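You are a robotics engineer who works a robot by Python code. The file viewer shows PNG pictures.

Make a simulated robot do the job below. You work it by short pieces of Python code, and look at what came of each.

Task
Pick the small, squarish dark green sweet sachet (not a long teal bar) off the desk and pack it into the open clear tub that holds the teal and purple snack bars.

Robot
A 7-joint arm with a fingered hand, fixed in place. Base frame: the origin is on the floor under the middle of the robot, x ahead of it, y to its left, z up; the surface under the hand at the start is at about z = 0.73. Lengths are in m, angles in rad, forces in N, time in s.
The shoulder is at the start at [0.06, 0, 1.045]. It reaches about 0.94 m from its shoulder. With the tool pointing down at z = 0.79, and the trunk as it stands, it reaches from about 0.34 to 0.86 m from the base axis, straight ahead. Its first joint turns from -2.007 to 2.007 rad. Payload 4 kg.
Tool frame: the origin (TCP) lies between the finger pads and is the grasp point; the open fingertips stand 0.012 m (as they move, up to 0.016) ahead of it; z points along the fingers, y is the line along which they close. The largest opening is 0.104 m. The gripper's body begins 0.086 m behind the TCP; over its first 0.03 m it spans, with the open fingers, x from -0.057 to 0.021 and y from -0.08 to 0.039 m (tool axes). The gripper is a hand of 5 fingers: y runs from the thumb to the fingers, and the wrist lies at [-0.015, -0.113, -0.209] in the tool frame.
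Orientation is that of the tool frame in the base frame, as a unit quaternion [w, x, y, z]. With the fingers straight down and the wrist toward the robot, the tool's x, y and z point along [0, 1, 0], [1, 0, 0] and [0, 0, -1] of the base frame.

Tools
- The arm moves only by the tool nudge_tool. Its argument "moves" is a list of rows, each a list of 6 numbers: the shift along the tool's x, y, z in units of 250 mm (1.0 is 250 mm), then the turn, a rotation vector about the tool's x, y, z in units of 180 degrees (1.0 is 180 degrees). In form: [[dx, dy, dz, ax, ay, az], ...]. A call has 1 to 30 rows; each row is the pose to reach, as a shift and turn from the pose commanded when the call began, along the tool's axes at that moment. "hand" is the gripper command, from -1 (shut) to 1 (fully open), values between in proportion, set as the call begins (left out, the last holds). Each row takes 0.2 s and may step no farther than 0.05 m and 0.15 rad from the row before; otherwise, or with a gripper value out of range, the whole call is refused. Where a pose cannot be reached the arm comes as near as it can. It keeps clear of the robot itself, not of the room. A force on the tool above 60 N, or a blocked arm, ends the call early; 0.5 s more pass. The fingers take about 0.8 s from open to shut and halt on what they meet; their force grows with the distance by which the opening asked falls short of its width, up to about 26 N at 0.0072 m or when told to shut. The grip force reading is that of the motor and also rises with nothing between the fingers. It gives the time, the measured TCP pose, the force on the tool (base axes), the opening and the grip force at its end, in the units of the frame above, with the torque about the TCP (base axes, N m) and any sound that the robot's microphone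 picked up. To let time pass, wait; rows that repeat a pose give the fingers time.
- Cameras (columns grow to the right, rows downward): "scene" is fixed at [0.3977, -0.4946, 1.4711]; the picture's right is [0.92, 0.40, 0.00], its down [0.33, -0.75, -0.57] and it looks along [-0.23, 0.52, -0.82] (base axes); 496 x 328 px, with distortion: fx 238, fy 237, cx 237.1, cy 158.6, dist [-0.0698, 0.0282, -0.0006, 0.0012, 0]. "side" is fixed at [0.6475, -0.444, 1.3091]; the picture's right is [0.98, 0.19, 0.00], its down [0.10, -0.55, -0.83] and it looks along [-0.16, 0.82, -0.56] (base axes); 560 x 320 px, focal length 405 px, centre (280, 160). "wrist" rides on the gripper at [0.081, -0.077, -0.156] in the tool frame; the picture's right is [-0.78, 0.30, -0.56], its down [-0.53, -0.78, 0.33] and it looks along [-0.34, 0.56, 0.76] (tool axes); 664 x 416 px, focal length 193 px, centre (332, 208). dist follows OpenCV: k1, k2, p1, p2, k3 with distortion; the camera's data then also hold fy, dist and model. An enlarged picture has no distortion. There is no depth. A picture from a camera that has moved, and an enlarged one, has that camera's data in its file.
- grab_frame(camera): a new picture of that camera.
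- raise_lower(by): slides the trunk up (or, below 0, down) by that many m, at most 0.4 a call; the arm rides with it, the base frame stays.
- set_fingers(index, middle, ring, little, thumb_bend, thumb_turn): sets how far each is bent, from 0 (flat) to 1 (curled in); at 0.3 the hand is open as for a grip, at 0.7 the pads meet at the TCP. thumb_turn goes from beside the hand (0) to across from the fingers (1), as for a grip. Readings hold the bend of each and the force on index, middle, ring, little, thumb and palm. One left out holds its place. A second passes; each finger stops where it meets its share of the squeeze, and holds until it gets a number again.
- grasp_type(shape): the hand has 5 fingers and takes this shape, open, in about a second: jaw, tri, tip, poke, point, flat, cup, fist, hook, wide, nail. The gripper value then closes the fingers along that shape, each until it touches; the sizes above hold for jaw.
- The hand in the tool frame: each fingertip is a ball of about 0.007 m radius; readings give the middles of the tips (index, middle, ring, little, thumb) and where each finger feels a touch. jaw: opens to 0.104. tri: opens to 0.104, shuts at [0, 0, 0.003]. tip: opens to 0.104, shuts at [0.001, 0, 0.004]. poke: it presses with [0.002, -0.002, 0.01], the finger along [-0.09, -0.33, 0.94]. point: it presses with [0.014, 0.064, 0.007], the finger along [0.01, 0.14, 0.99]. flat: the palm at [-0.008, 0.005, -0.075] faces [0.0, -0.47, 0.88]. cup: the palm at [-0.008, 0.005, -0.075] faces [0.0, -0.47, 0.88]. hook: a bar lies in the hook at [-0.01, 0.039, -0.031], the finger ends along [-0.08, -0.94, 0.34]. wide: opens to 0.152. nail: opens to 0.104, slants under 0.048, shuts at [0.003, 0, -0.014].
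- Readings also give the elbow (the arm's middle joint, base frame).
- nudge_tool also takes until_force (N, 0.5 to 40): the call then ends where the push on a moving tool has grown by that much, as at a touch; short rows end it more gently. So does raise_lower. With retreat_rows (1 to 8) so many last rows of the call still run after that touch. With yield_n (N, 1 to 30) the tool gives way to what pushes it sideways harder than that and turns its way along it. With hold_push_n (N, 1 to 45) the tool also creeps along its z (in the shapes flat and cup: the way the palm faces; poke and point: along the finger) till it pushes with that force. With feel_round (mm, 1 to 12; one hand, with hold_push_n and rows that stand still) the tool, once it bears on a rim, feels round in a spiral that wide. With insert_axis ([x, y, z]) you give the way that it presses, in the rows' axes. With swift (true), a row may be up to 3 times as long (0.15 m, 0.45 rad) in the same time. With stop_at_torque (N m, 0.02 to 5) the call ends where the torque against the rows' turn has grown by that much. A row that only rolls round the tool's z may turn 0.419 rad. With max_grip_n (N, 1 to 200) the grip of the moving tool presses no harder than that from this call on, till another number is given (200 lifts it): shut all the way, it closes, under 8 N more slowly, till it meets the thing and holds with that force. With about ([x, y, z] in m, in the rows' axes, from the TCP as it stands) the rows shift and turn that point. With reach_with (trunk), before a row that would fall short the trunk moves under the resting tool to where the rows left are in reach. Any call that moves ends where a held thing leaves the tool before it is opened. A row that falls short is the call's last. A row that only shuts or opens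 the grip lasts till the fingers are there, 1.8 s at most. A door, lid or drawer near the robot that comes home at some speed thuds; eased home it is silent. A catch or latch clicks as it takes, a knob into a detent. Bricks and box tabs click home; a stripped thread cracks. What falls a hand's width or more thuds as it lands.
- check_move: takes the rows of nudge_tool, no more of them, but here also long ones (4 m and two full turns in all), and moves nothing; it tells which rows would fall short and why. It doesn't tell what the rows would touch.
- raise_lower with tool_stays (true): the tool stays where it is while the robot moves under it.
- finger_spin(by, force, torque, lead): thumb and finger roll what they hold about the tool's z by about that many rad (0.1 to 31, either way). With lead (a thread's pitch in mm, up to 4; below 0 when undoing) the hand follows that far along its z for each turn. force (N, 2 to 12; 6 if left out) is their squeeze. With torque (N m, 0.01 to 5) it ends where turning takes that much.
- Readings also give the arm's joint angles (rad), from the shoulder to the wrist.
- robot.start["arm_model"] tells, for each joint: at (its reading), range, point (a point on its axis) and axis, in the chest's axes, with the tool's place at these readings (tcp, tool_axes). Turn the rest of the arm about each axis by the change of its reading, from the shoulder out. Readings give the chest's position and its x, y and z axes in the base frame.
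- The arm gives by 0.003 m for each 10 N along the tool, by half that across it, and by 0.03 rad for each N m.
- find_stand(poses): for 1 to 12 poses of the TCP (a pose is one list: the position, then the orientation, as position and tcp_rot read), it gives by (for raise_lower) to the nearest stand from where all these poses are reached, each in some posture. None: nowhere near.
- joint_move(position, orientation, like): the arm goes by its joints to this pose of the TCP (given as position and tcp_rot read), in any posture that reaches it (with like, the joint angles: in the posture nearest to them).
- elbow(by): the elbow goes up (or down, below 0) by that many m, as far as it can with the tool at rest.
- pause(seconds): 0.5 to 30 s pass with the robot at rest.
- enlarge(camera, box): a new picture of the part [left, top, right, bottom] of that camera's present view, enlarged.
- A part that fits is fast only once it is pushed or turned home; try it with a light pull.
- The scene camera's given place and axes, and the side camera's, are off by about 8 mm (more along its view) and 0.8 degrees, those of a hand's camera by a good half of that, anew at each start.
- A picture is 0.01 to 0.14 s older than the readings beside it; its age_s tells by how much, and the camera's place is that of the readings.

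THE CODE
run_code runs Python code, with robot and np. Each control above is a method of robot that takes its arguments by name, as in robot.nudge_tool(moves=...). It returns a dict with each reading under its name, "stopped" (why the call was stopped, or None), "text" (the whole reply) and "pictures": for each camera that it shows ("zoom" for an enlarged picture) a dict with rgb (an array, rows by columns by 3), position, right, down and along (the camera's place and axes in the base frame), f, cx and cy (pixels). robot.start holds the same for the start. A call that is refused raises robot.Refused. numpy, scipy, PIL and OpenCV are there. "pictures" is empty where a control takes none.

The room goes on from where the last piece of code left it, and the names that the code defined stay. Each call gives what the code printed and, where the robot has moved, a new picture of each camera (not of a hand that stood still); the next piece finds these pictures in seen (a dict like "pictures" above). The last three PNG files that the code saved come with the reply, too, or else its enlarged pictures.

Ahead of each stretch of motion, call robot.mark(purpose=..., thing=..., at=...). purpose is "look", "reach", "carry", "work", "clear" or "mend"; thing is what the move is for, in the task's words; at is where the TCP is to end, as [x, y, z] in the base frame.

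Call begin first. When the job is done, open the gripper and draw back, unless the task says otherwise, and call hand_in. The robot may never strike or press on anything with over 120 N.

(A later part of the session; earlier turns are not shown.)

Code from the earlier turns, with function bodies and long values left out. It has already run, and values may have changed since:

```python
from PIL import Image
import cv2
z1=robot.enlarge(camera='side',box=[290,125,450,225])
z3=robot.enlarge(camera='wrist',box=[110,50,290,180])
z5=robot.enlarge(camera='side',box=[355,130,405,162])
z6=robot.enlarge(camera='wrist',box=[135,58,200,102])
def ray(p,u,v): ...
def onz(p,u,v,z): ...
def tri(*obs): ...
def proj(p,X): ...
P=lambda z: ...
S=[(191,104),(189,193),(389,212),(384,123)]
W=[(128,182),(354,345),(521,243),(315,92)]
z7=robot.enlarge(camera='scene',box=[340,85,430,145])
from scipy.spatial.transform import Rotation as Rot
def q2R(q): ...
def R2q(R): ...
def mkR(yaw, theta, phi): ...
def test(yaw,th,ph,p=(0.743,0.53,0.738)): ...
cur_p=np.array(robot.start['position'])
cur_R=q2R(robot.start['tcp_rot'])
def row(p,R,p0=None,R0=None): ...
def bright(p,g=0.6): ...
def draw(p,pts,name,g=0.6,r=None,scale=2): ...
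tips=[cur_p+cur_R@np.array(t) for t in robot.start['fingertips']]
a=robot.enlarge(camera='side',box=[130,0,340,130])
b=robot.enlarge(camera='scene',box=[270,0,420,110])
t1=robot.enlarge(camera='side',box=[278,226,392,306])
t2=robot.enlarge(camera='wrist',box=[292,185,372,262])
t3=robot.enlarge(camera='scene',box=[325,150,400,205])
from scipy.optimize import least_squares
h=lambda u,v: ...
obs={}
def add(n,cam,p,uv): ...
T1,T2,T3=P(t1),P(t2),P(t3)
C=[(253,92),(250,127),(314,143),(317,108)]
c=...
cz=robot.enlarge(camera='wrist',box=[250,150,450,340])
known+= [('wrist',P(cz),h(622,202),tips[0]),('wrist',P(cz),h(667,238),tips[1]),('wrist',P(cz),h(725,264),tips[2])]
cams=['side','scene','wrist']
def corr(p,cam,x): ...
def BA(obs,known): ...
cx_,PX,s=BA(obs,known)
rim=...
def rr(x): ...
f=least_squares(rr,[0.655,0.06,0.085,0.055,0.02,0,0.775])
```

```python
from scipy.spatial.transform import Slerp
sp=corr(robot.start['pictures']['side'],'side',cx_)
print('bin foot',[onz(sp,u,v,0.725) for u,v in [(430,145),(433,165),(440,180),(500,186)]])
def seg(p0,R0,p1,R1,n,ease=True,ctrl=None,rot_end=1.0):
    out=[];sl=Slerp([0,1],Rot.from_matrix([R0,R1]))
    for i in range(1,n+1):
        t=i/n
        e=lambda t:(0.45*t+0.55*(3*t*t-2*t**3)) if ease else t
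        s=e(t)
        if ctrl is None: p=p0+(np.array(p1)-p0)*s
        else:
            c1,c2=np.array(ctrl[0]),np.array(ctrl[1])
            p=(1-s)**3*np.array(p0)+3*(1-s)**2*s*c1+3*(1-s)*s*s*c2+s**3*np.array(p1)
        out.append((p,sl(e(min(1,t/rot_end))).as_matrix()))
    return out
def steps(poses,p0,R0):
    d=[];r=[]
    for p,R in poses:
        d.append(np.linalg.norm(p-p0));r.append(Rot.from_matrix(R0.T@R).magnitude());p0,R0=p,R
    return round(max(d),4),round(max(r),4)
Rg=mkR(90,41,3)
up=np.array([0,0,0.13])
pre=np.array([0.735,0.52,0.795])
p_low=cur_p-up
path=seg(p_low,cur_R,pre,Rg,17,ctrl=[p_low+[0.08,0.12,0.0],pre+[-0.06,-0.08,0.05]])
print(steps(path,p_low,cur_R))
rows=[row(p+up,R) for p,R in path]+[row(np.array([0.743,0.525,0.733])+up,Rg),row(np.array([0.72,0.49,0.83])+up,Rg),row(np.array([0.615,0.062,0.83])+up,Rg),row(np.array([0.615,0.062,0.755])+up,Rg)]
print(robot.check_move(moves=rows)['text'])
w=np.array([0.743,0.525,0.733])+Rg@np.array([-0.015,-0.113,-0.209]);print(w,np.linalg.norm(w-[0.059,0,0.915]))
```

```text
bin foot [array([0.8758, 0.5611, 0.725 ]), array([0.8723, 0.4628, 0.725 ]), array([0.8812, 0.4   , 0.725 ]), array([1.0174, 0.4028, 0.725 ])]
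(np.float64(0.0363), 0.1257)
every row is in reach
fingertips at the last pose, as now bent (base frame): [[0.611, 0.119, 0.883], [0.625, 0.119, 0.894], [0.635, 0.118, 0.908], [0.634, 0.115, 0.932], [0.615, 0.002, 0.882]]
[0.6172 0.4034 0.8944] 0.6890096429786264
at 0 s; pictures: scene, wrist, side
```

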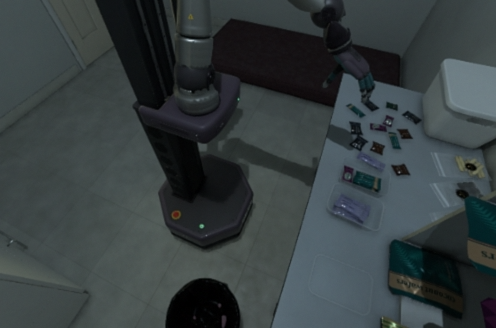

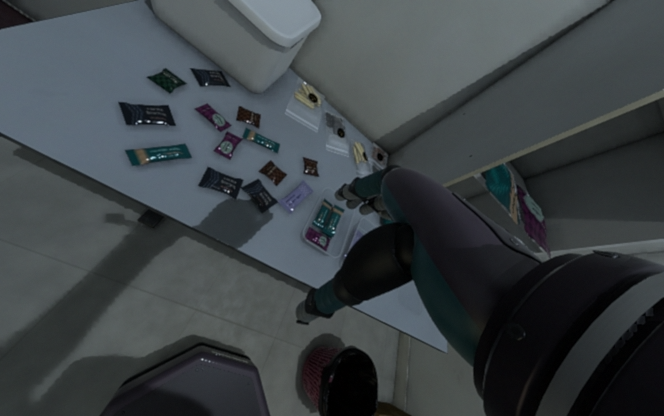

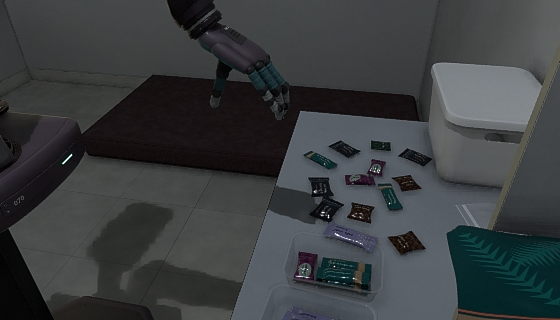

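```python
def show(r):
    print(r['text'])
robot.mark(purpose='reach',thing='small dark green sweet sachet',at=[0.735,0.52,0.795])
r=robot.grasp_type(shape='tip');show(r)
r=robot.raise_lower(by=-0.13);show(r)
cur_p=np.array(r['position']);cur_R=q2R(r['tcp_rot'])
path=seg(cur_p,cur_R,pre,Rg,17,ctrl=[cur_p+[0.08,0.12,0.0],pre+[-0.06,-0.08,0.05]])
rows=[row(p,R) for p,R in path]
ck=robot.check_move(moves=rows);print(ck['text'])
if 'every row is in reach' in ck['text'] and abs(cur_p[2]-0.871)<0.01:
    r=robot.nudge_tool(moves=rows,hand=0.4);show(r)
    cur_p,cur_R=path[-1]
```

```text
time_s: 0.9
position: [0.4776, 0.1635, 1.001]
tcp_rot: [0.0, 0.707, 0.707, -0.001]
force: [-0.2, -0.1, -0.4]
torque: [0.02, -0.01, 0.0]
width: 0.1032
finger_force: 0.0
shape: tip
bend: [0.31, 0.9, 0.92, 0.92, 0.3, 0.97]
finger forces: [0.0, 0.0, 0.1, 0.1, 0.1, 0.0]
fingertips: [[0.001, 0.0583, 0.0026], [-0.0088, -0.0034, -0.0425], [-0.0251, -0.007, -0.0495], [-0.0358, -0.0084, -0.0546], [-0.0008, -0.0593, 0.0019]]
joint angles: [-1.574, 0.293, -1.279, 2.007, 0.106, 0.438, 0.314]
elbow: [0.0617, 0.104, 1.3784]
trunk travel left (down, up): [-0.625, 0.365]
chest position: [-0.0008, 0.0009, 1.0447]
chest axes: [[1.0, 0.0, -0.0007], [0.0, 1.0, -0.0013], [0.0007, 0.0013, 1.0]]
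time_s: 3.1
position: [0.4773, 0.1619, 0.8721]
tcp_rot: [0.0, 0.707, 0.707, -0.001]
force: [-0.3, -0.6, -0.1]
torque: [-0.02, 0.01, 0.02]
width: 0.1039
finger_force: 0.1
shape: tip
bend: [0.3, 0.93, 0.95, 0.96, 0.3, 0.97]
finger forces: [0.0, 0.1, 0.0, 0.0, 0.1, 0.0]
fingertips: [[0.0006, 0.0579, 0.0017], [-0.0088, -0.0036, -0.0469], [-0.0249, -0.0078, -0.0559], [-0.0362, -0.0082, -0.0624], [0.0004, -0.0605, 0.0027]]
joint angles: [-1.576, 0.291, -1.281, 2.007, 0.105, 0.44, 0.316]
elbow: [0.0585, 0.0995, 1.2513]
trunk travel left (down, up): [-0.495, 0.495]
chest position: [0.0018, 0.0005, 0.9148]
chest axes: [[1.0, 0.0, -0.0007], [0.0, 1.0, -0.0013], [0.0007, 0.0013, 1.0]]
every row is in reach
fingertips at the last pose, as now bent (base frame): [[0.736, 0.578, 0.798], [0.71, 0.513, 0.838], [0.717, 0.51, 0.854], [0.721, 0.508, 0.866], [0.736, 0.46, 0.792]]
time_s: 7.2
position: [0.7357, 0.5187, 0.7955]
tcp_rot: [0.351, 0.007, 0.936, 0.024]
force: [0.5, 0.5, -0.4]
torque: [0.03, -0.03, 0.01]
width: 0.0704
finger_force: 0.0
shape: tip
bend: [0.42, 0.93, 0.95, 0.96, 0.43, 1.0]
finger forces: [0.1, 0.1, 0.0, 0.0, 0.0, 0.0]
fingertips: [[0.0003, 0.0425, 0.0045], [-0.0088, -0.0036, -0.0469], [-0.0247, -0.0069, -0.0568], [-0.0362, -0.0082, -0.0607], [-0.0001, -0.0441, 0.0033]]
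joint angles: [-0.529, 1.267, 0.389, 0.513, -0.073, 0.454, -1.293]
elbow: [0.35, 0.1657, 1.0183]
joints allow a turn about the tool's z of: [0.873, -0.175]
trunk travel left (down, up): [-0.495, 0.495]
chest position: [0.0012, 0.0028, 0.9152]
chest axes: [[1.0, -0.0001, -0.0021], [0.0001, 1.0, -0.0021], [0.0021, 0.0021, 1.0]]
at 7 s; pictures: scene, wrist, side
```

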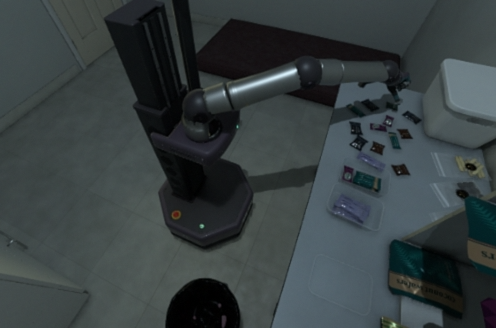

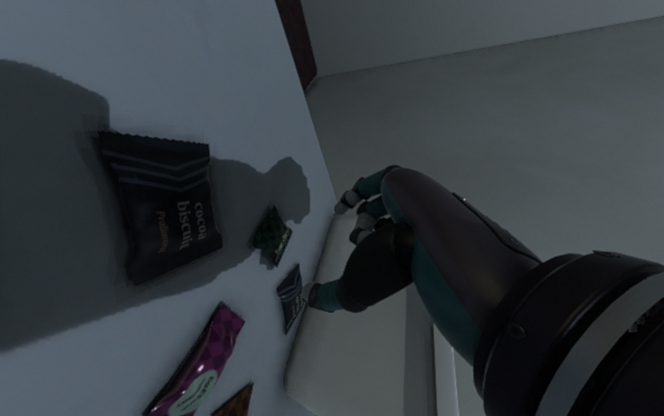

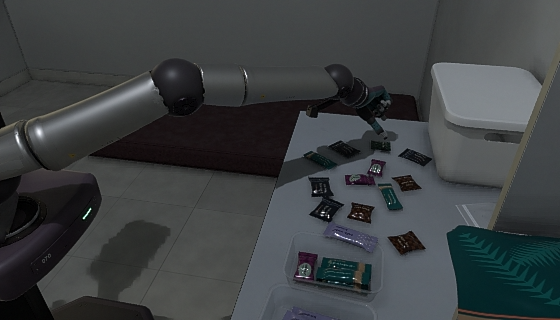

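```python
e1=robot.enlarge(camera='wrist',box=[235,190,375,330])
e2=robot.enlarge(camera='side',box=[290,70,420,170])
e3=robot.enlarge(camera='scene',box=[345,55,435,125])
mp=np.array(r['position']);mR=q2R(r['tcp_rot'])
tips2=[mp+mR@np.array(t) for t in r['fingertips']]
G=[PX['g%d'%i] for i in range(4)]
camp=P(e1)['position'];print(camp)
draw(corr(P(e1),'wrist',cx_),G+[tips2[0],tips2[4]],'a.png',g=0.5)
draw(corr(P(e2),'side',cx_),G+[tips2[0],tips2[4],camp],'b.png',g=0.5)
draw(corr(P(e3),'scene',cx_),G+[tips2[0],tips2[4],camp],'c.png',g=0.5)
```

```text
[0.5724 0.4381 0.8551]
at 7 s; pictures: a.png, b.png, c.png
```

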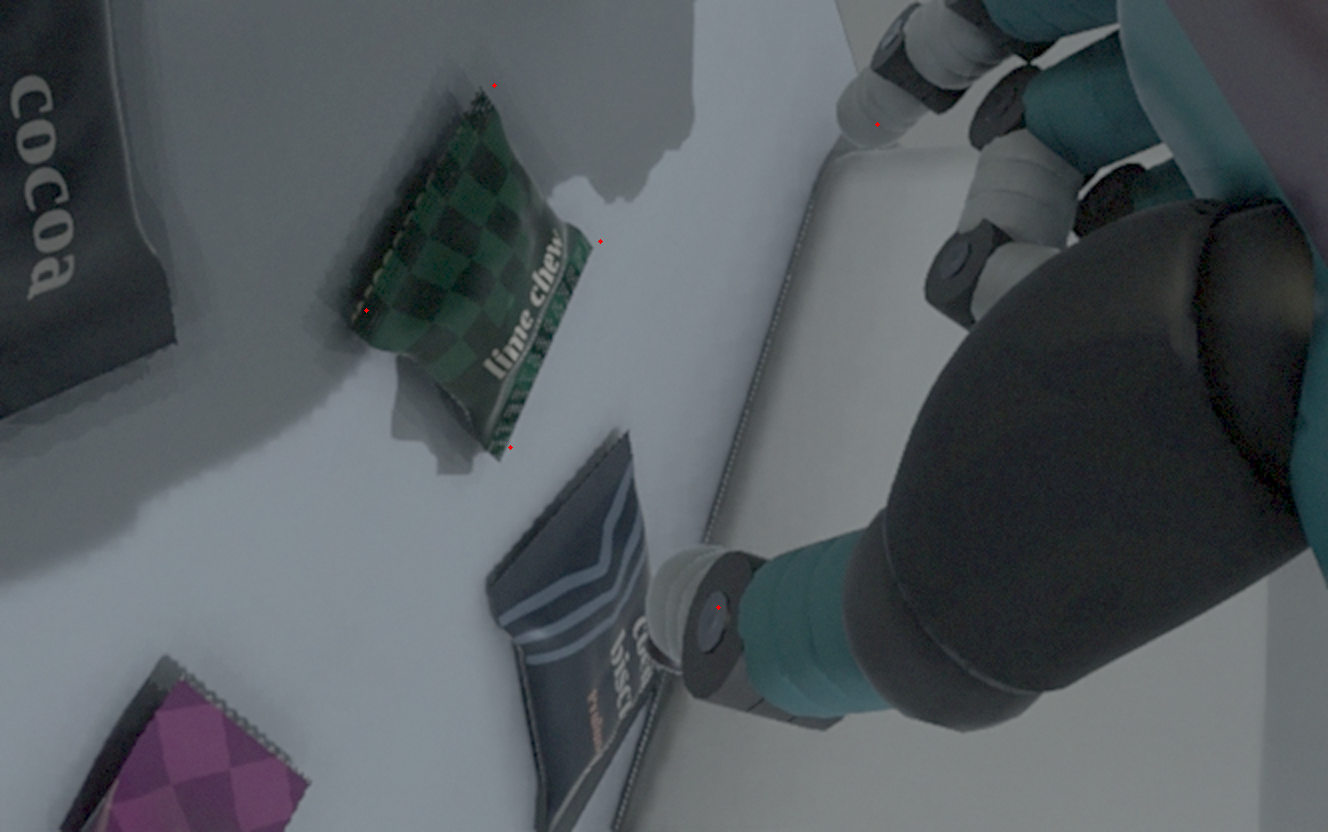

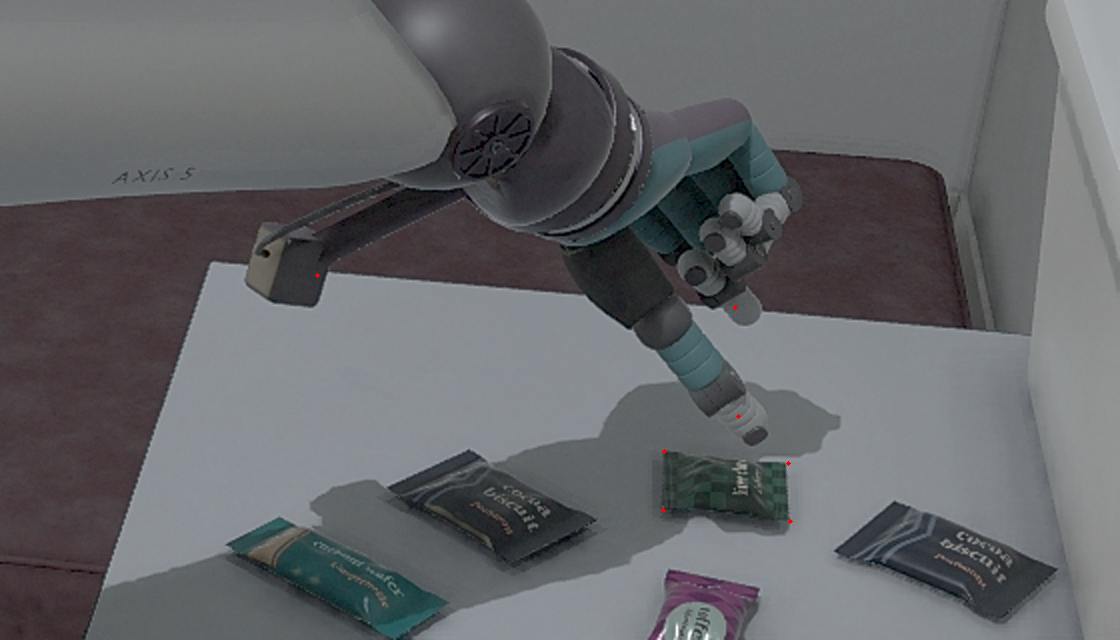

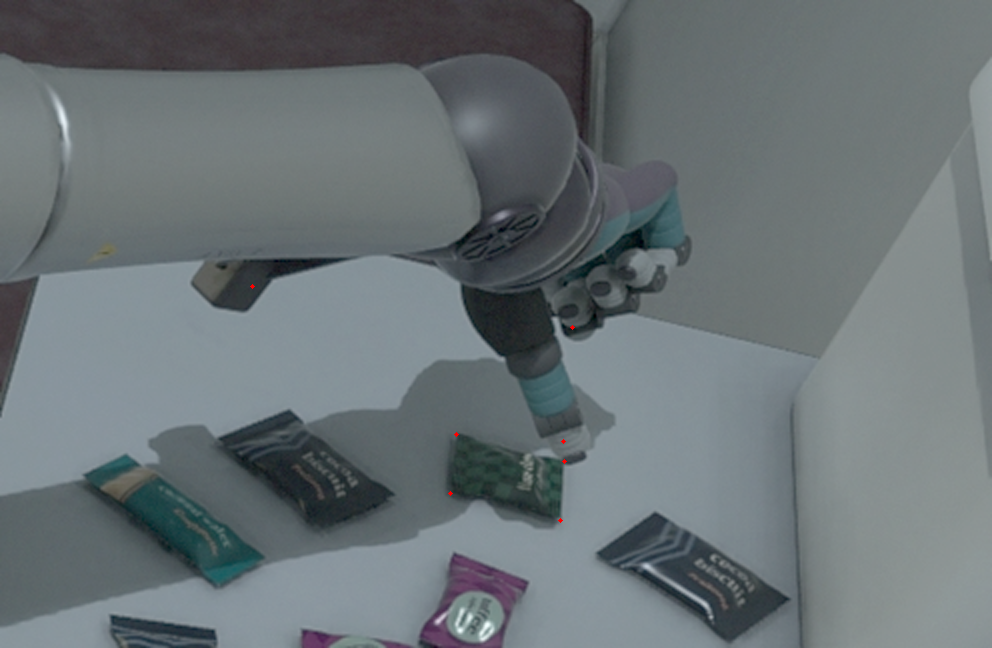

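```python
for i,u in enumerate([(483,90),(349,322),(499,461),(594,247)]): add('g%d'%i,'wrist',P(e1),h(*u))
add('l','wrist',P(e1),h(488,362));add('l','wrist',P(z6),(403,238));add('l','side',P(z5),(302,173))
cx2,PX2,s=BA(obs,known[2:3]+known[:2])
print(cx2.reshape(3,6),s.cost)
for n in ['g0','g1','g2','g3','l','teal_b','cb_b','w_nl','tof_fr']: print(n,PX2[n])
for i,(w,u) in enumerate(zip(W,[(483,90),(349,322),(499,461),(594,247)])):
    print(tri((P(z6),*w),(P(e1),*h(*u))),tri((corr(P(z6),'wrist',cx2),*w),(corr(P(e1),'wrist',cx2),*h(*u))))
e4=robot.enlarge(camera='wrist',box=[240,198,304,274])
Image.fromarray(cv2.resize(bright(P(e4),0.45),None,fx=2,fy=2,interpolation=cv2.INTER_CUBIC)).save('a.png')
```

```text
[[ 0.0005 -0.0035  0.0076 -0.0032  0.0008 -0.0044]
 [ 0.0079  0.0088  0.0015  0.0028  0.003   0.004 ]
 [ 0.0002  0.0005  0.0071 -0.002   0.0007 -0.0012]] 17.434635343281514
g0 [0.7148 0.5446 0.7309]
g1 [0.7147 0.4986 0.7297]
g2 [0.766  0.4978 0.7312]
g3 [0.7666 0.5445 0.7311]
l [0.7432 0.5079 0.7352]
teal_b [0.6149 0.3833 0.7299]
cb_b [0.8452 0.4433 0.7295]
w_nl [0.6227 0.1532 0.7321]
tof_fr [0.6185 0.0976 0.7367]
(array([0.7265, 0.5587, 0.7173]), [0.0035, 0.0035]) (array([0.7152, 0.5451, 0.7303]), [0.0001, 0.0001])
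(array([0.7082, 0.4975, 0.7357]), [0.0042, 0.0042]) (array([0.7143, 0.4984, 0.7297]), [0.0002, 0.0002])
(array([0.7628, 0.4984, 0.7344]), [0.0045, 0.0045]) (array([0.7664, 0.4979, 0.7309]), [0.0001, 0.0001])
(array([0.7709, 0.5507, 0.7278]), [0.0037, 0.0037]) (array([0.7662, 0.5444, 0.7314]), [0.0003, 0.0003])
at 7 s; pictures: a.png
```

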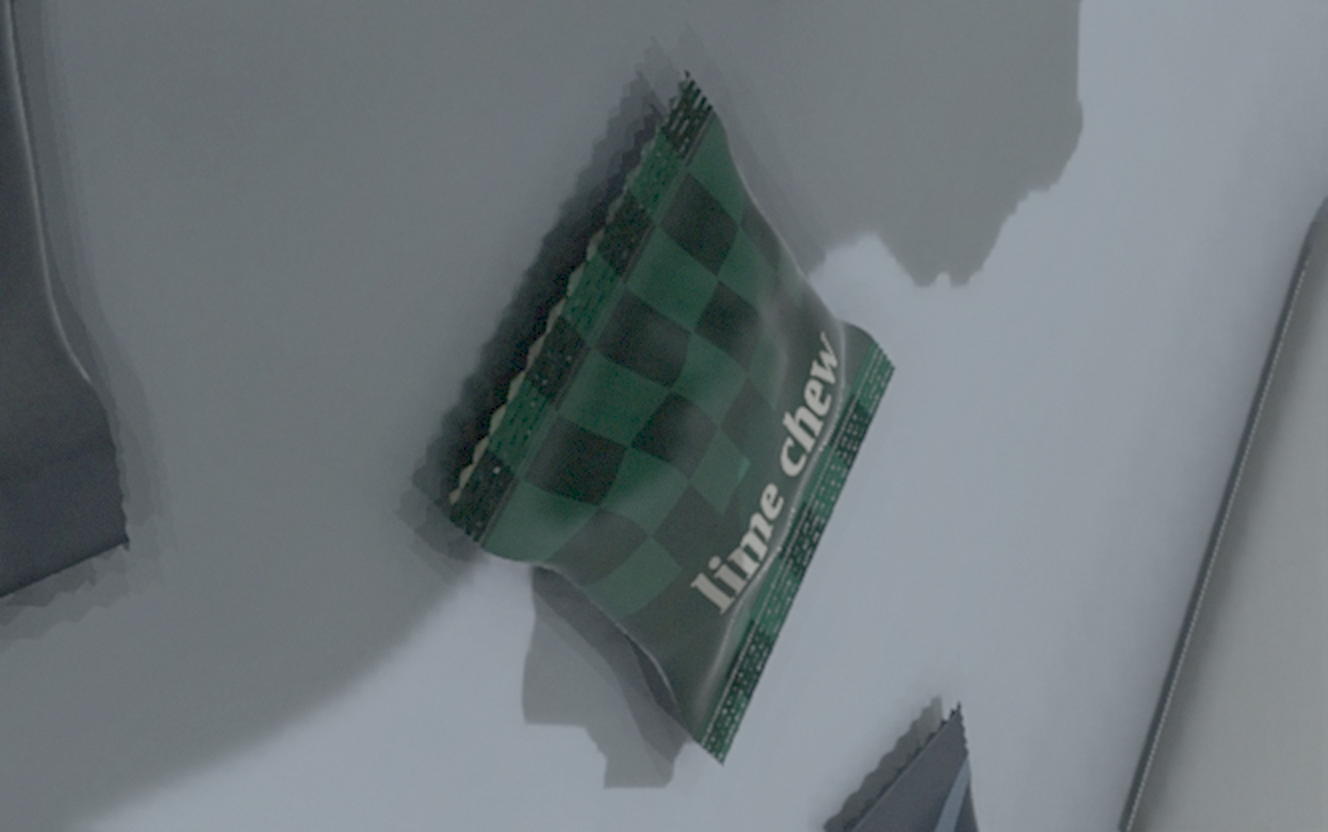

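```python
Rg=mkR(90,39,1)
tipmid=np.array([0,-0.0006,0.0048])
sc=np.array([0.7405,0.5214])
def tcp_for(xy,ztip,R): return np.r_[xy,ztip]-R@tipmid
g1=tcp_for(sc,0.7425,Rg);print(g1)
path=seg(cur_p,cur_R,g1,Rg,6,ctrl=[cur_p+[0.001,0.001,-0.015],g1+[0,0,0.02]])
rows=[row(p,R) for p,R in path]
ck=robot.check_move(moves=rows+[row(g1-[0,0,0.016],Rg)]);print(ck['text'])
if 'every row is in reach' in ck['text']:
    robot.mark(purpose='reach',thing='small dark green sweet sachet',at=[float(a) for a in tcp_for(sc,0.733,Rg)])
    r=robot.nudge_tool(moves=rows,hand=0.24);show(r)
    cur_p,cur_R=path[-1]
    e1b=robot.enlarge(camera='wrist',box=[265,175,385,325])
    e2b=robot.enlarge(camera='side',box=[345,110,415,165])
    mp=np.array(r['position']);mR=q2R(r['tcp_rot'])
    tips2=[mp+mR@np.array(t) for t in r['fingertips']];print(tips2[0],tips2[4])
    G=[PX2['g%d'%i] for i in range(4)]
    draw(corr(P(e1b),'wrist',cx2),G+[tips2[0],tips2[4]],'a.png',g=0.5)
    draw(corr(P(e2b),'side',cx2),G+[tips2[0],tips2[4]],'b.png',g=0.5)
```

```text
[0.7375 0.5219 0.7462]
every row is in reach
fingertips at the last pose, as now bent (base frame): [[0.739, 0.565, 0.73], [0.714, 0.517, 0.774], [0.721, 0.513, 0.791], [0.727, 0.512, 0.802], [0.739, 0.478, 0.729]]
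time_s: 9.7
position: [0.7374, 0.5197, 0.7486]
tcp_rot: [0.336, 0.002, 0.942, 0.008]
force: [0.0, -0.4, 0.9]
torque: [0.02, -0.03, -0.03]
width: 0.0621
finger_force: 0.1
shape: tip
bend: [0.45, 0.93, 0.95, 0.96, 0.47, 1.0]
finger forces: [0.0, 0.0, 0.0, 0.0, 0.1, 0.1]
fingertips: [[-0.0002, 0.0391, 0.0047], [-0.0088, -0.0036, -0.0469], [-0.0248, -0.0073, -0.0548], [-0.0355, -0.0083, -0.0619], [0.0002, -0.0405, 0.0028]]
joint angles: [-0.552, 1.374, 0.382, 0.408, -0.079, 0.494, -1.3]
elbow: [0.3526, 0.182, 0.9832]
joints allow a turn about the tool's z of: [0.873, -0.175]
trunk travel left (down, up): [-0.495, 0.495]
chest position: [0.0012, 0.0028, 0.9152]
chest axes: [[1.0, 0.0, -0.0021], [0.0, 1.0, -0.0021], [0.0021, 0.0021, 1.0]]
[0.7405 0.5589 0.7457] [0.7391 0.4792 0.7456]
at 10 s; pictures: scene, wrist, side, a.png, b.png
```

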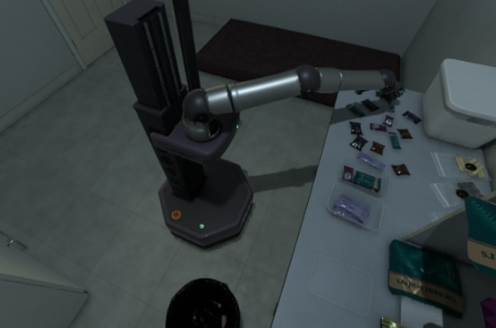

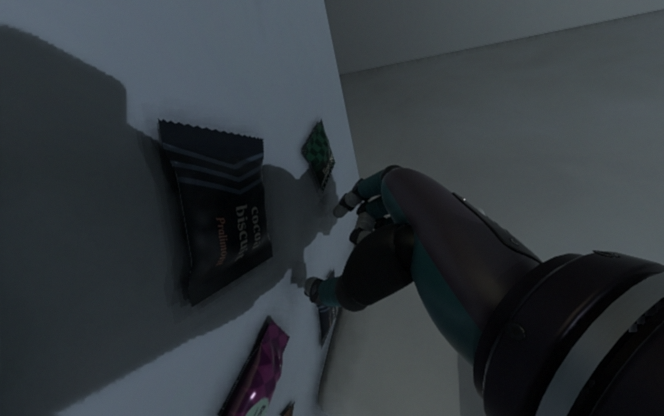

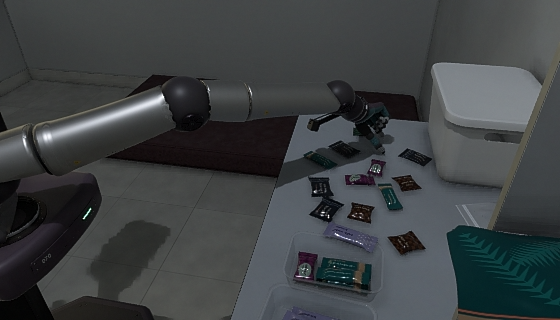

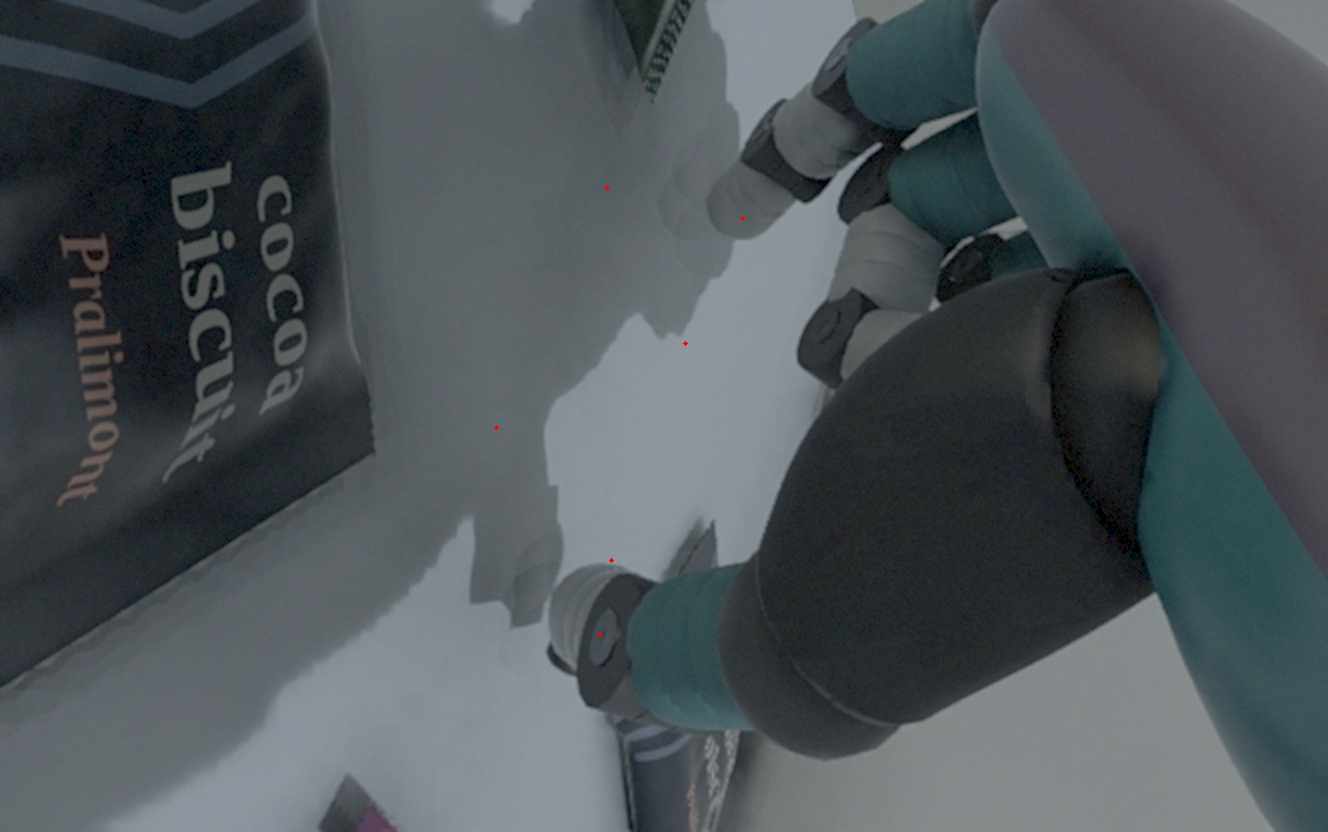

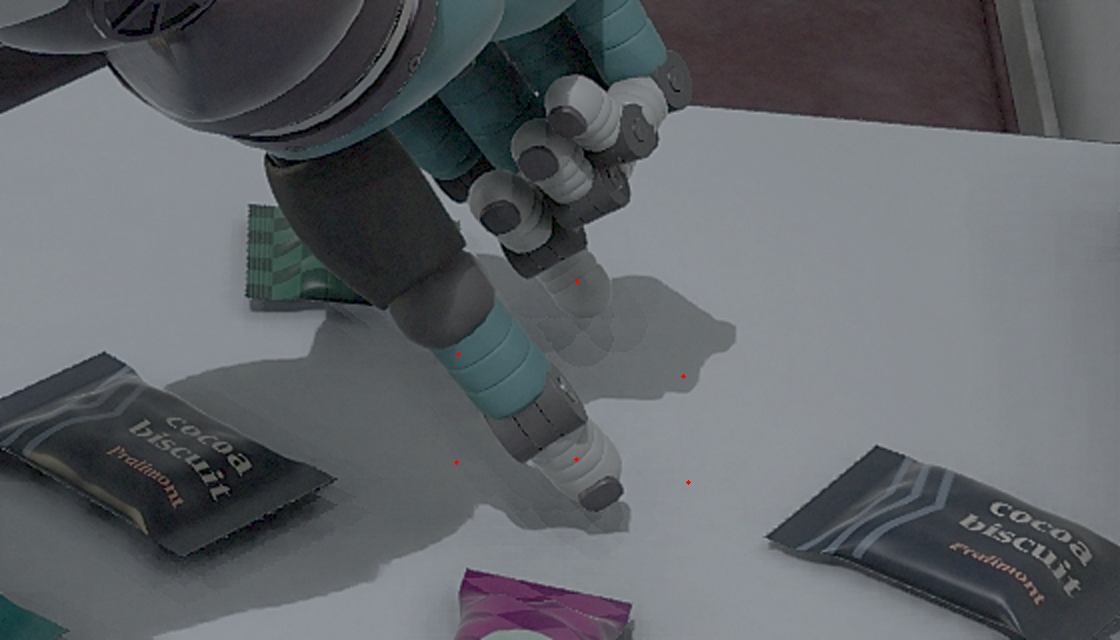

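```python
f1=robot.enlarge(camera='wrist',box=[280,112,360,198])
f2=robot.enlarge(camera='side',box=[345,118,395,150])
f3=robot.enlarge(camera='scene',box=[360,80,410,114])
for z,n in ((f1,'a.png'),(f2,'b.png'),(f3,'c.png')):
    Image.fromarray(cv2.resize(bright(P(z),0.45),None,fx=2,fy=2,interpolation=cv2.INTER_CUBIC)).save(n)
```

```text
at 10 s; pictures: a.png, b.png, c.png
```

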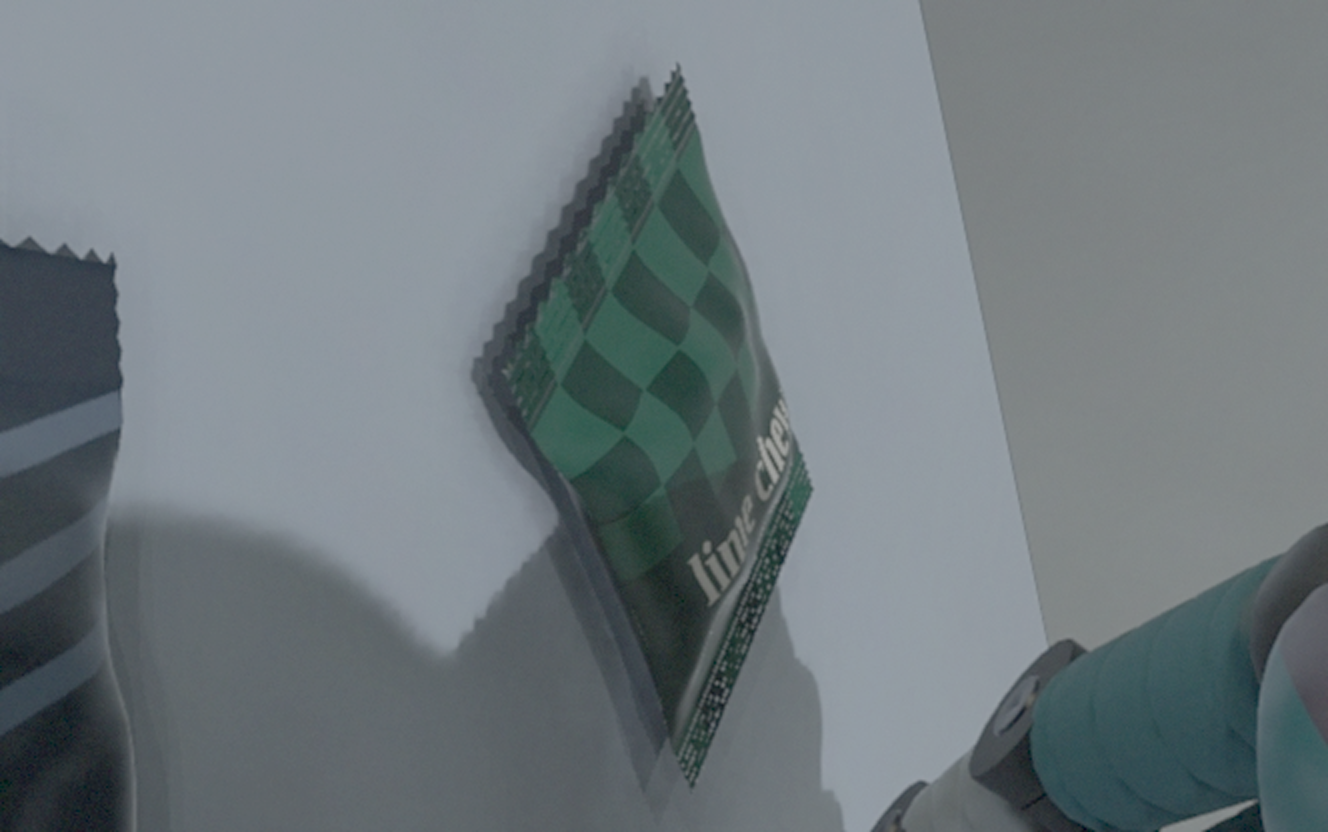

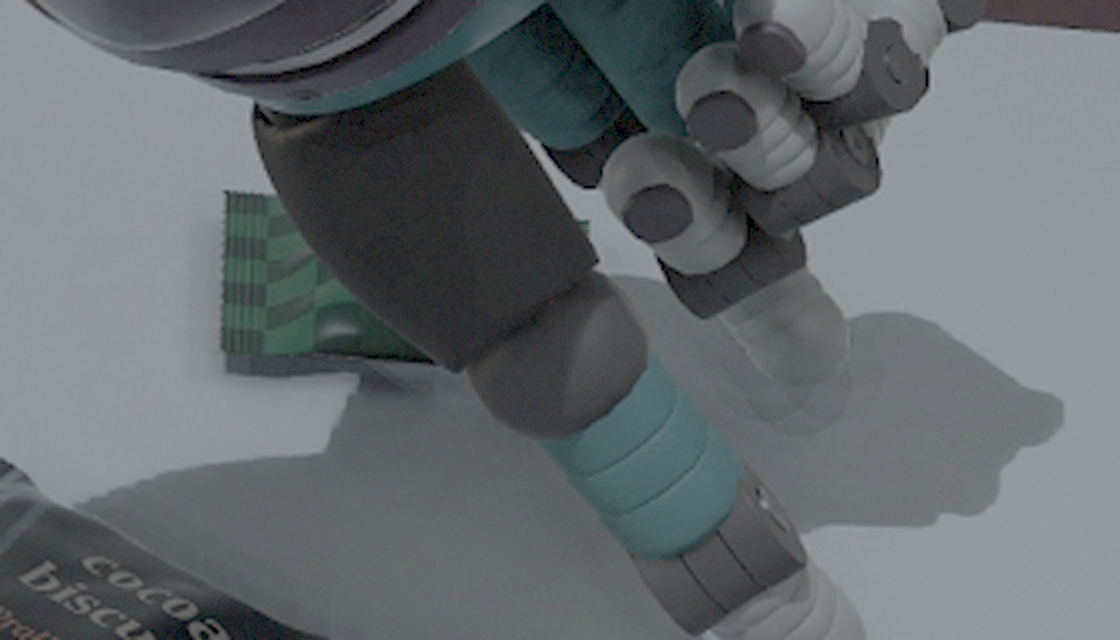

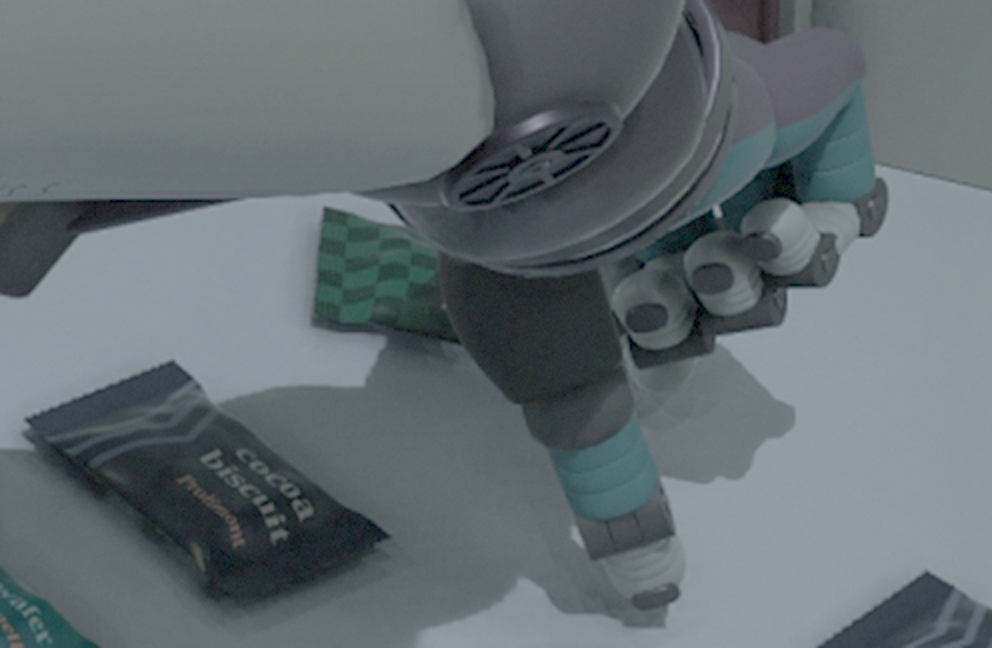

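```python
obs2={k:list(v) for k,v in obs.items()}
obs=obs2
for i,u in enumerate([(679,64),(503,372),(692,787),(813,488)]): add('n%d'%i,'wrist',P(f1),h(*u))
add('n0','side',P(f2),h(225,190));add('n1','side',P(f2),h(221,350));add('n3','side',P(f2),h(590,221))
add('n0','scene',P(f3),h(324,207));add('n1','scene',P(f3),h(313,316))
obs.pop('n2')
cx3,PX3,s=BA(obs,known[2:3]+known[:2]);print(s.cost,cx3.reshape(3,6))
for n in ['g0','g1','g2','g3','n0','n1','n3']: print(n,PX3[n])
n2=onz(corr(P(f1),'wrist',cx3),*h(692,787),PX3['g2'][2]);print(n2)
N=np.array([PX3['n0'],PX3['n1'],n2,PX3['n3']]);sc=N.mean(0)[:2];print('centre',sc)
sp=corr(P(z1),'side',cx3)
print('cocoa',[onz(sp,u,v,0.73) for u,v in [(187,48),(146,67),(209,107),(249,82)]])
for yaw,th,ph in [(90,39,1),(90,45,1),(90,48,1),(90,50,1),(90,45,4),(90,48,4),(90,42,6),(90,45,6),(90,40,8),(82,45,1),(82,45,4),(98,45,4)]:
    R=mkR(yaw,th,ph);p=tcp_for(sc,0.733,R);w=p+R@np.array([-0.015,-0.113,-0.209])
    cam=p+R@np.array([0.081,-0.077,-0.156])
    print(yaw,th,ph,w,round(np.linalg.norm(w-[0.0604,0.0016,0.915]),4),cam)
```

```text
20.545435749189565 [[ 0.0021 -0.0016  0.0125  0.0006 -0.0029 -0.0046]
 [ 0.0114  0.0092  0.0044  0.0049  0.0001  0.0022]
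 [-0.      0.0012  0.0076 -0.0018 -0.0001 -0.0022]]
g0 [0.7103 0.5411 0.7348]
g1 [0.7107 0.496  0.7333]
g2 [0.7616 0.4955 0.7343]
g3 [0.7618 0.5413 0.7347]
n0 [0.66   0.6065 0.7336]
n1 [0.6612 0.5605 0.7335]
n3 [0.711  0.6075 0.7339]
[0.7122 0.5616 0.7343]
centre [0.6861 0.584 ]
cocoa [array([0.6297, 0.5355, 0.73  ]), array([0.5981, 0.4978, 0.73  ]), array([0.6532, 0.4472, 0.73  ]), array([0.6835, 0.491 , 0.73  ])]
90 39 1 [0.5632 0.4686 0.9066] 0.6863 [0.522  0.5063 0.8056]
90 45 1 [0.5455 0.4688 0.8928] 0.6739 [0.5151 0.5066 0.7881]
90 48 1 [0.5373 0.4689 0.8852] 0.6683 [0.5124 0.5068 0.7791]
90 50 1 [0.532  0.469  0.8799] 0.6649 [0.5109 0.5069 0.773 ]
90 45 4 [0.5455 0.4606 0.8866] 0.6685 [0.5151 0.5039 0.784 ]
90 48 4 [0.5373 0.4611 0.879 ] 0.6632 [0.5124 0.5045 0.775 ]
90 42 6 [0.5542 0.4546 0.8892] 0.6706 [0.5183 0.5012 0.79  ]
90 45 6 [0.5455 0.4553 0.8822] 0.6651 [0.5151 0.5021 0.7811]
90 40 8 [0.5602 0.4486 0.8891] 0.671 [0.5207 0.4985 0.7928]
82 45 1 [0.5309 0.4895 0.8928] 0.6781 [0.506  0.5312 0.7881]
82 45 4 [0.5297 0.4814 0.8866] 0.6718 [0.5056 0.5284 0.784 ]
98 45 4 [0.5641 0.4422 0.8866] 0.6698 [0.5279 0.4808 0.784 ]
at 10 s; pictures: none, as the robot has not moved
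```

```python
sc=np.array([0.687,0.585])
g2=tcp_for(sc,0.7465,Rg)+[0,0.001,0]
path=seg(cur_p,cur_R,g2,Rg,9,ctrl=[cur_p+[-0.005,0.005,0.032],g2+[0.003,-0.003,0.032]])
rows=[row(p,R) for p,R in path]
print(steps(path,cur_p,cur_R));print(np.array([p for p,R in path]))
ck=robot.check_move(moves=rows+[row(g2-[0,0,0.02],Rg)]);print(ck['text'])
if 'every row is in reach' in ck['text']:
    robot.mark(purpose='mend',thing='small dark green sweet sachet',at=[float(a) for a in g2])
    r=robot.nudge_tool(moves=rows);show(r)
    cur_p,cur_R=path[-1]
    e1c=robot.enlarge(camera='wrist',box=[265,175,385,325])
    e2c=robot.enlarge(camera='side',box=[325,105,395,160])
    mp=np.array(r['position']);mR=q2R(r['tcp_rot'])
    tips2=[mp+mR@np.array(t) for t in r['fingertips']];print(tips2[0],tips2[4])
    draw(corr(P(e1c),'wrist',cx3),list(N)+[tips2[0],tips2[4]],'a.png',g=0.5)
    draw(corr(P(e2c),'side',cx3),list(N)+[tips2[0],tips2[4]],'b.png',g=0.5)
```

```text
(np.float64(0.0165), 0.0)
[[0.7359 0.5237 0.7524]
 [0.7319 0.5284 0.7601]
 [0.7248 0.5369 0.7669]
 [0.7152 0.5486 0.7713]
 [0.7048 0.5614 0.7722]
 [0.6954 0.5728 0.7693]
 [0.6888 0.5809 0.7634]
 [0.6852 0.5852 0.7563]
 [0.684  0.5865 0.7502]]
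every row is in reach
fingertips at the last pose, as now bent (base frame): [[0.686, 0.625, 0.729], [0.661, 0.581, 0.774], [0.668, 0.578, 0.79], [0.672, 0.577, 0.802], [0.685, 0.546, 0.729]]
time_s: 11.9
position: [0.684, 0.5859, 0.7505]
tcp_rot: [0.336, 0.002, 0.942, 0.007]
force: [-0.3, -0.4, 0.0]
torque: [0.0, -0.04, -0.02]
width: 0.0621
finger_force: 0.1
shape: tip
bend: [0.45, 0.93, 0.95, 0.96, 0.47, 1.0]
finger forces: [0.0, 0.1, 0.0, 0.0, 0.1, 0.0]
fingertips: [[-0.0002, 0.0391, 0.0047], [-0.0088, -0.0036, -0.0469], [-0.0248, -0.0073, -0.0548], [-0.0355, -0.0083, -0.0619], [0.0002, -0.0405, 0.0028]]
joint angles: [-0.698, 1.361, 0.265, 0.41, -0.129, 0.469, -1.091]
elbow: [0.3224, 0.2188, 0.9888]
joints allow a turn about the tool's z of: [1.571, -0.175]
trunk travel left (down, up): [-0.495, 0.495]
chest position: [0.0011, 0.0031, 0.9152]
chest axes: [[1.0, 0.0, -0.0019], [0.0, 1.0, -0.0024], [0.0019, 0.0024, 1.0]]
[0.6871 0.625  0.7476] [0.6857 0.5454 0.7476]
at 12 s; pictures: scene, wrist, side, a.png, b.png
```

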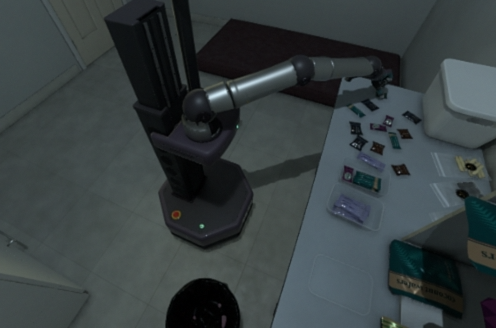

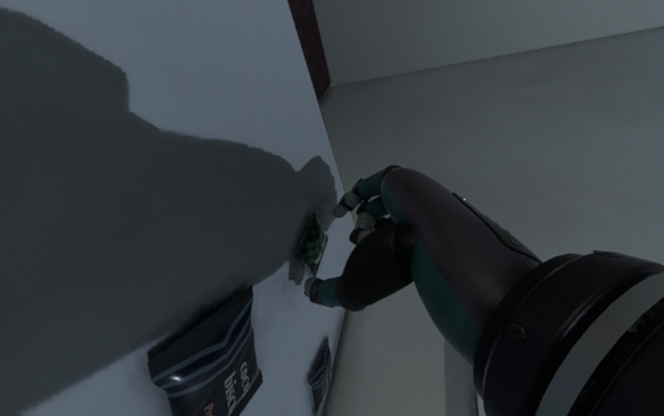

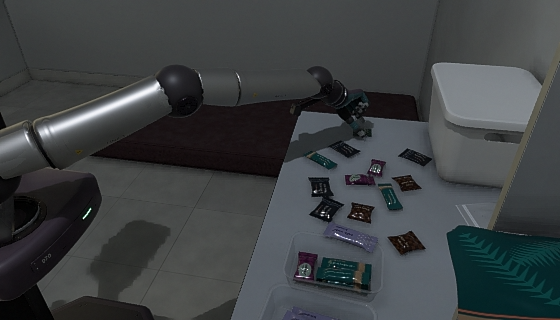

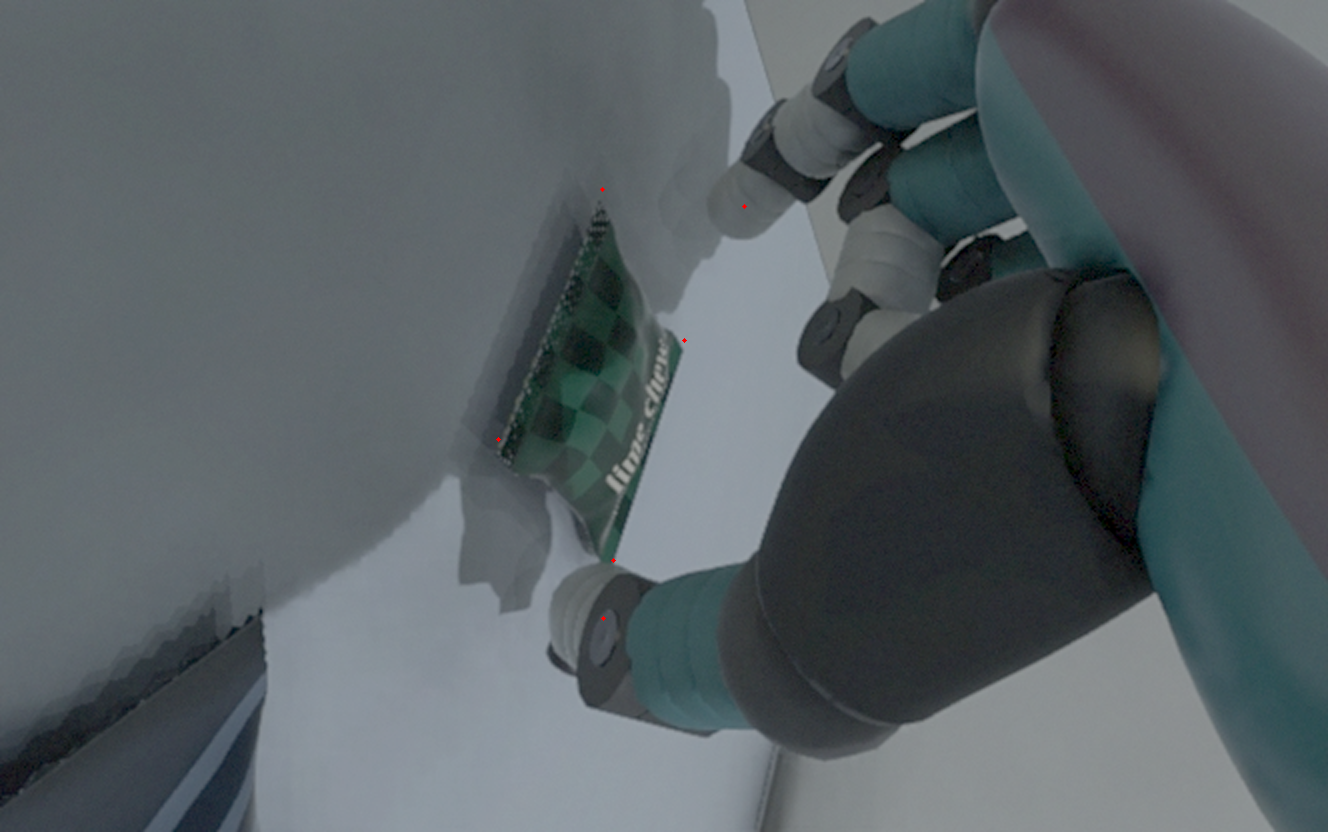

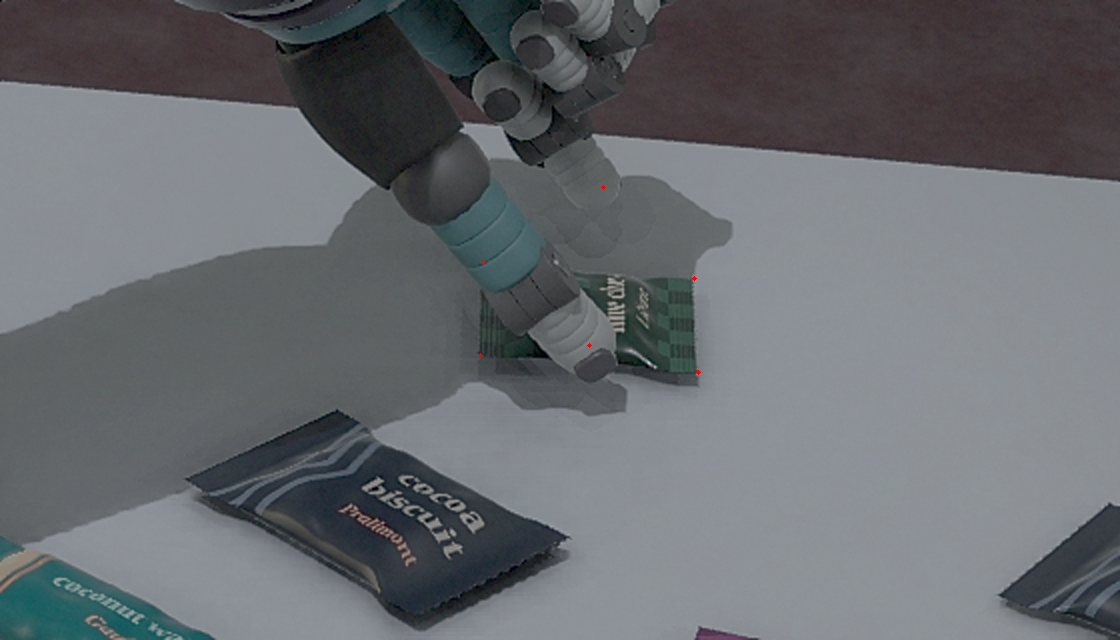

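```python
for n,u in [('n0',(601,204)),('n1',(498,453)),('n3',(683,347))]: add(n,'wrist',P(e1c),h(*u))
cx4,PX4,s=BA(obs,known[2:3]+known[:2]);print(s.cost)
q=corr(P(e1c),'wrist',cx4)
for n in ['n0','n1','n3']: print(n,PX4[n])
c2=(PX4['n1']+PX4['n3'])/2;print(c2)
mid=(tips2[0]+tips2[4])/2;print(mid)
d=np.clip(c2[:2]-mid[:2],-0.003,0.003);print(d)
robot.mark(purpose='reach',thing='small dark green sweet sachet',at=[float(cur_p[0]+d[0]),float(cur_p[1]+d[1]),0.739])
dz=[0.003,0.006,0.008,0.0095,0.011,0.0122,0.0134,0.0146,0.0158,0.017,0.018,0.019,0.020]
path=[(cur_p+np.r_[d*min(1,(i+1)/2),-z],Rg) for i,z in enumerate(dz)]
r=robot.nudge_tool(moves=[row(p,R) for p,R in path],until_force=2.0);show(r)
e1d=robot.enlarge(camera='wrist',box=[265,175,385,325])
mp=np.array(r['position']);mR=q2R(r['tcp_rot'])
tips2=[mp+mR@np.array(t) for t in r['fingertips']];print(tips2[0],tips2[4])
draw(corr(P(e1d),'wrist',cx4),[tips2[0],tips2[4]],'a.png',g=0.5)
```

```text
21.932872868037858
n0 [0.6584 0.6025 0.7358]
n1 [0.6599 0.558  0.7352]
n3 [0.7095 0.6051 0.7351]
[0.6847 0.5816 0.7352]
[0.6864 0.5852 0.7476]
[-0.0017 -0.003 ]
time_s: 13.8
position: [0.6808, 0.5834, 0.7417]
tcp_rot: [0.336, 0.001, 0.942, 0.006]
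force: [0.2, -0.1, 1.1]
torque: [-0.03, -0.01, 0.02]
width: 0.0636
finger_force: 0.1
shape: tip
bend: [0.45, 0.93, 0.95, 0.96, 0.45, 1.0]
finger forces: [0.1, 0.1, 0.0, 0.0, 1.0, 0.0]
fingertips: [[-0.0002, 0.0391, 0.0047], [-0.0088, -0.0036, -0.0469], [-0.0248, -0.0073, -0.0548], [-0.0355, -0.0083, -0.0619], [-0.0006, -0.0413, 0.0033]]
touch: [-, -, -, -, [0.0038, -0.0449, 0.0107]]
joint angles: [-0.693, 1.356, 0.265, 0.449, -0.129, 0.438, -1.091]
elbow: [0.3226, 0.2181, 0.986]
joints allow a turn about the tool's z of: [1.571, -0.175]
trunk travel left (down, up): [-0.495, 0.495]
chest position: [0.001, 0.003, 0.9152]
chest axes: [[1.0, -0.0001, -0.0018], [0.0, 1.0, -0.0023], [0.0018, 0.0023, 1.0]]
stopped in row 7: the force on the tool changed by as much as was asked; the commanded pose now lies on the row's line, as far along as the tool got
[0.6838 0.6225 0.7387] [0.6834 0.5421 0.739 ]
at 14 s; pictures: scene, wrist, side, a.png
```

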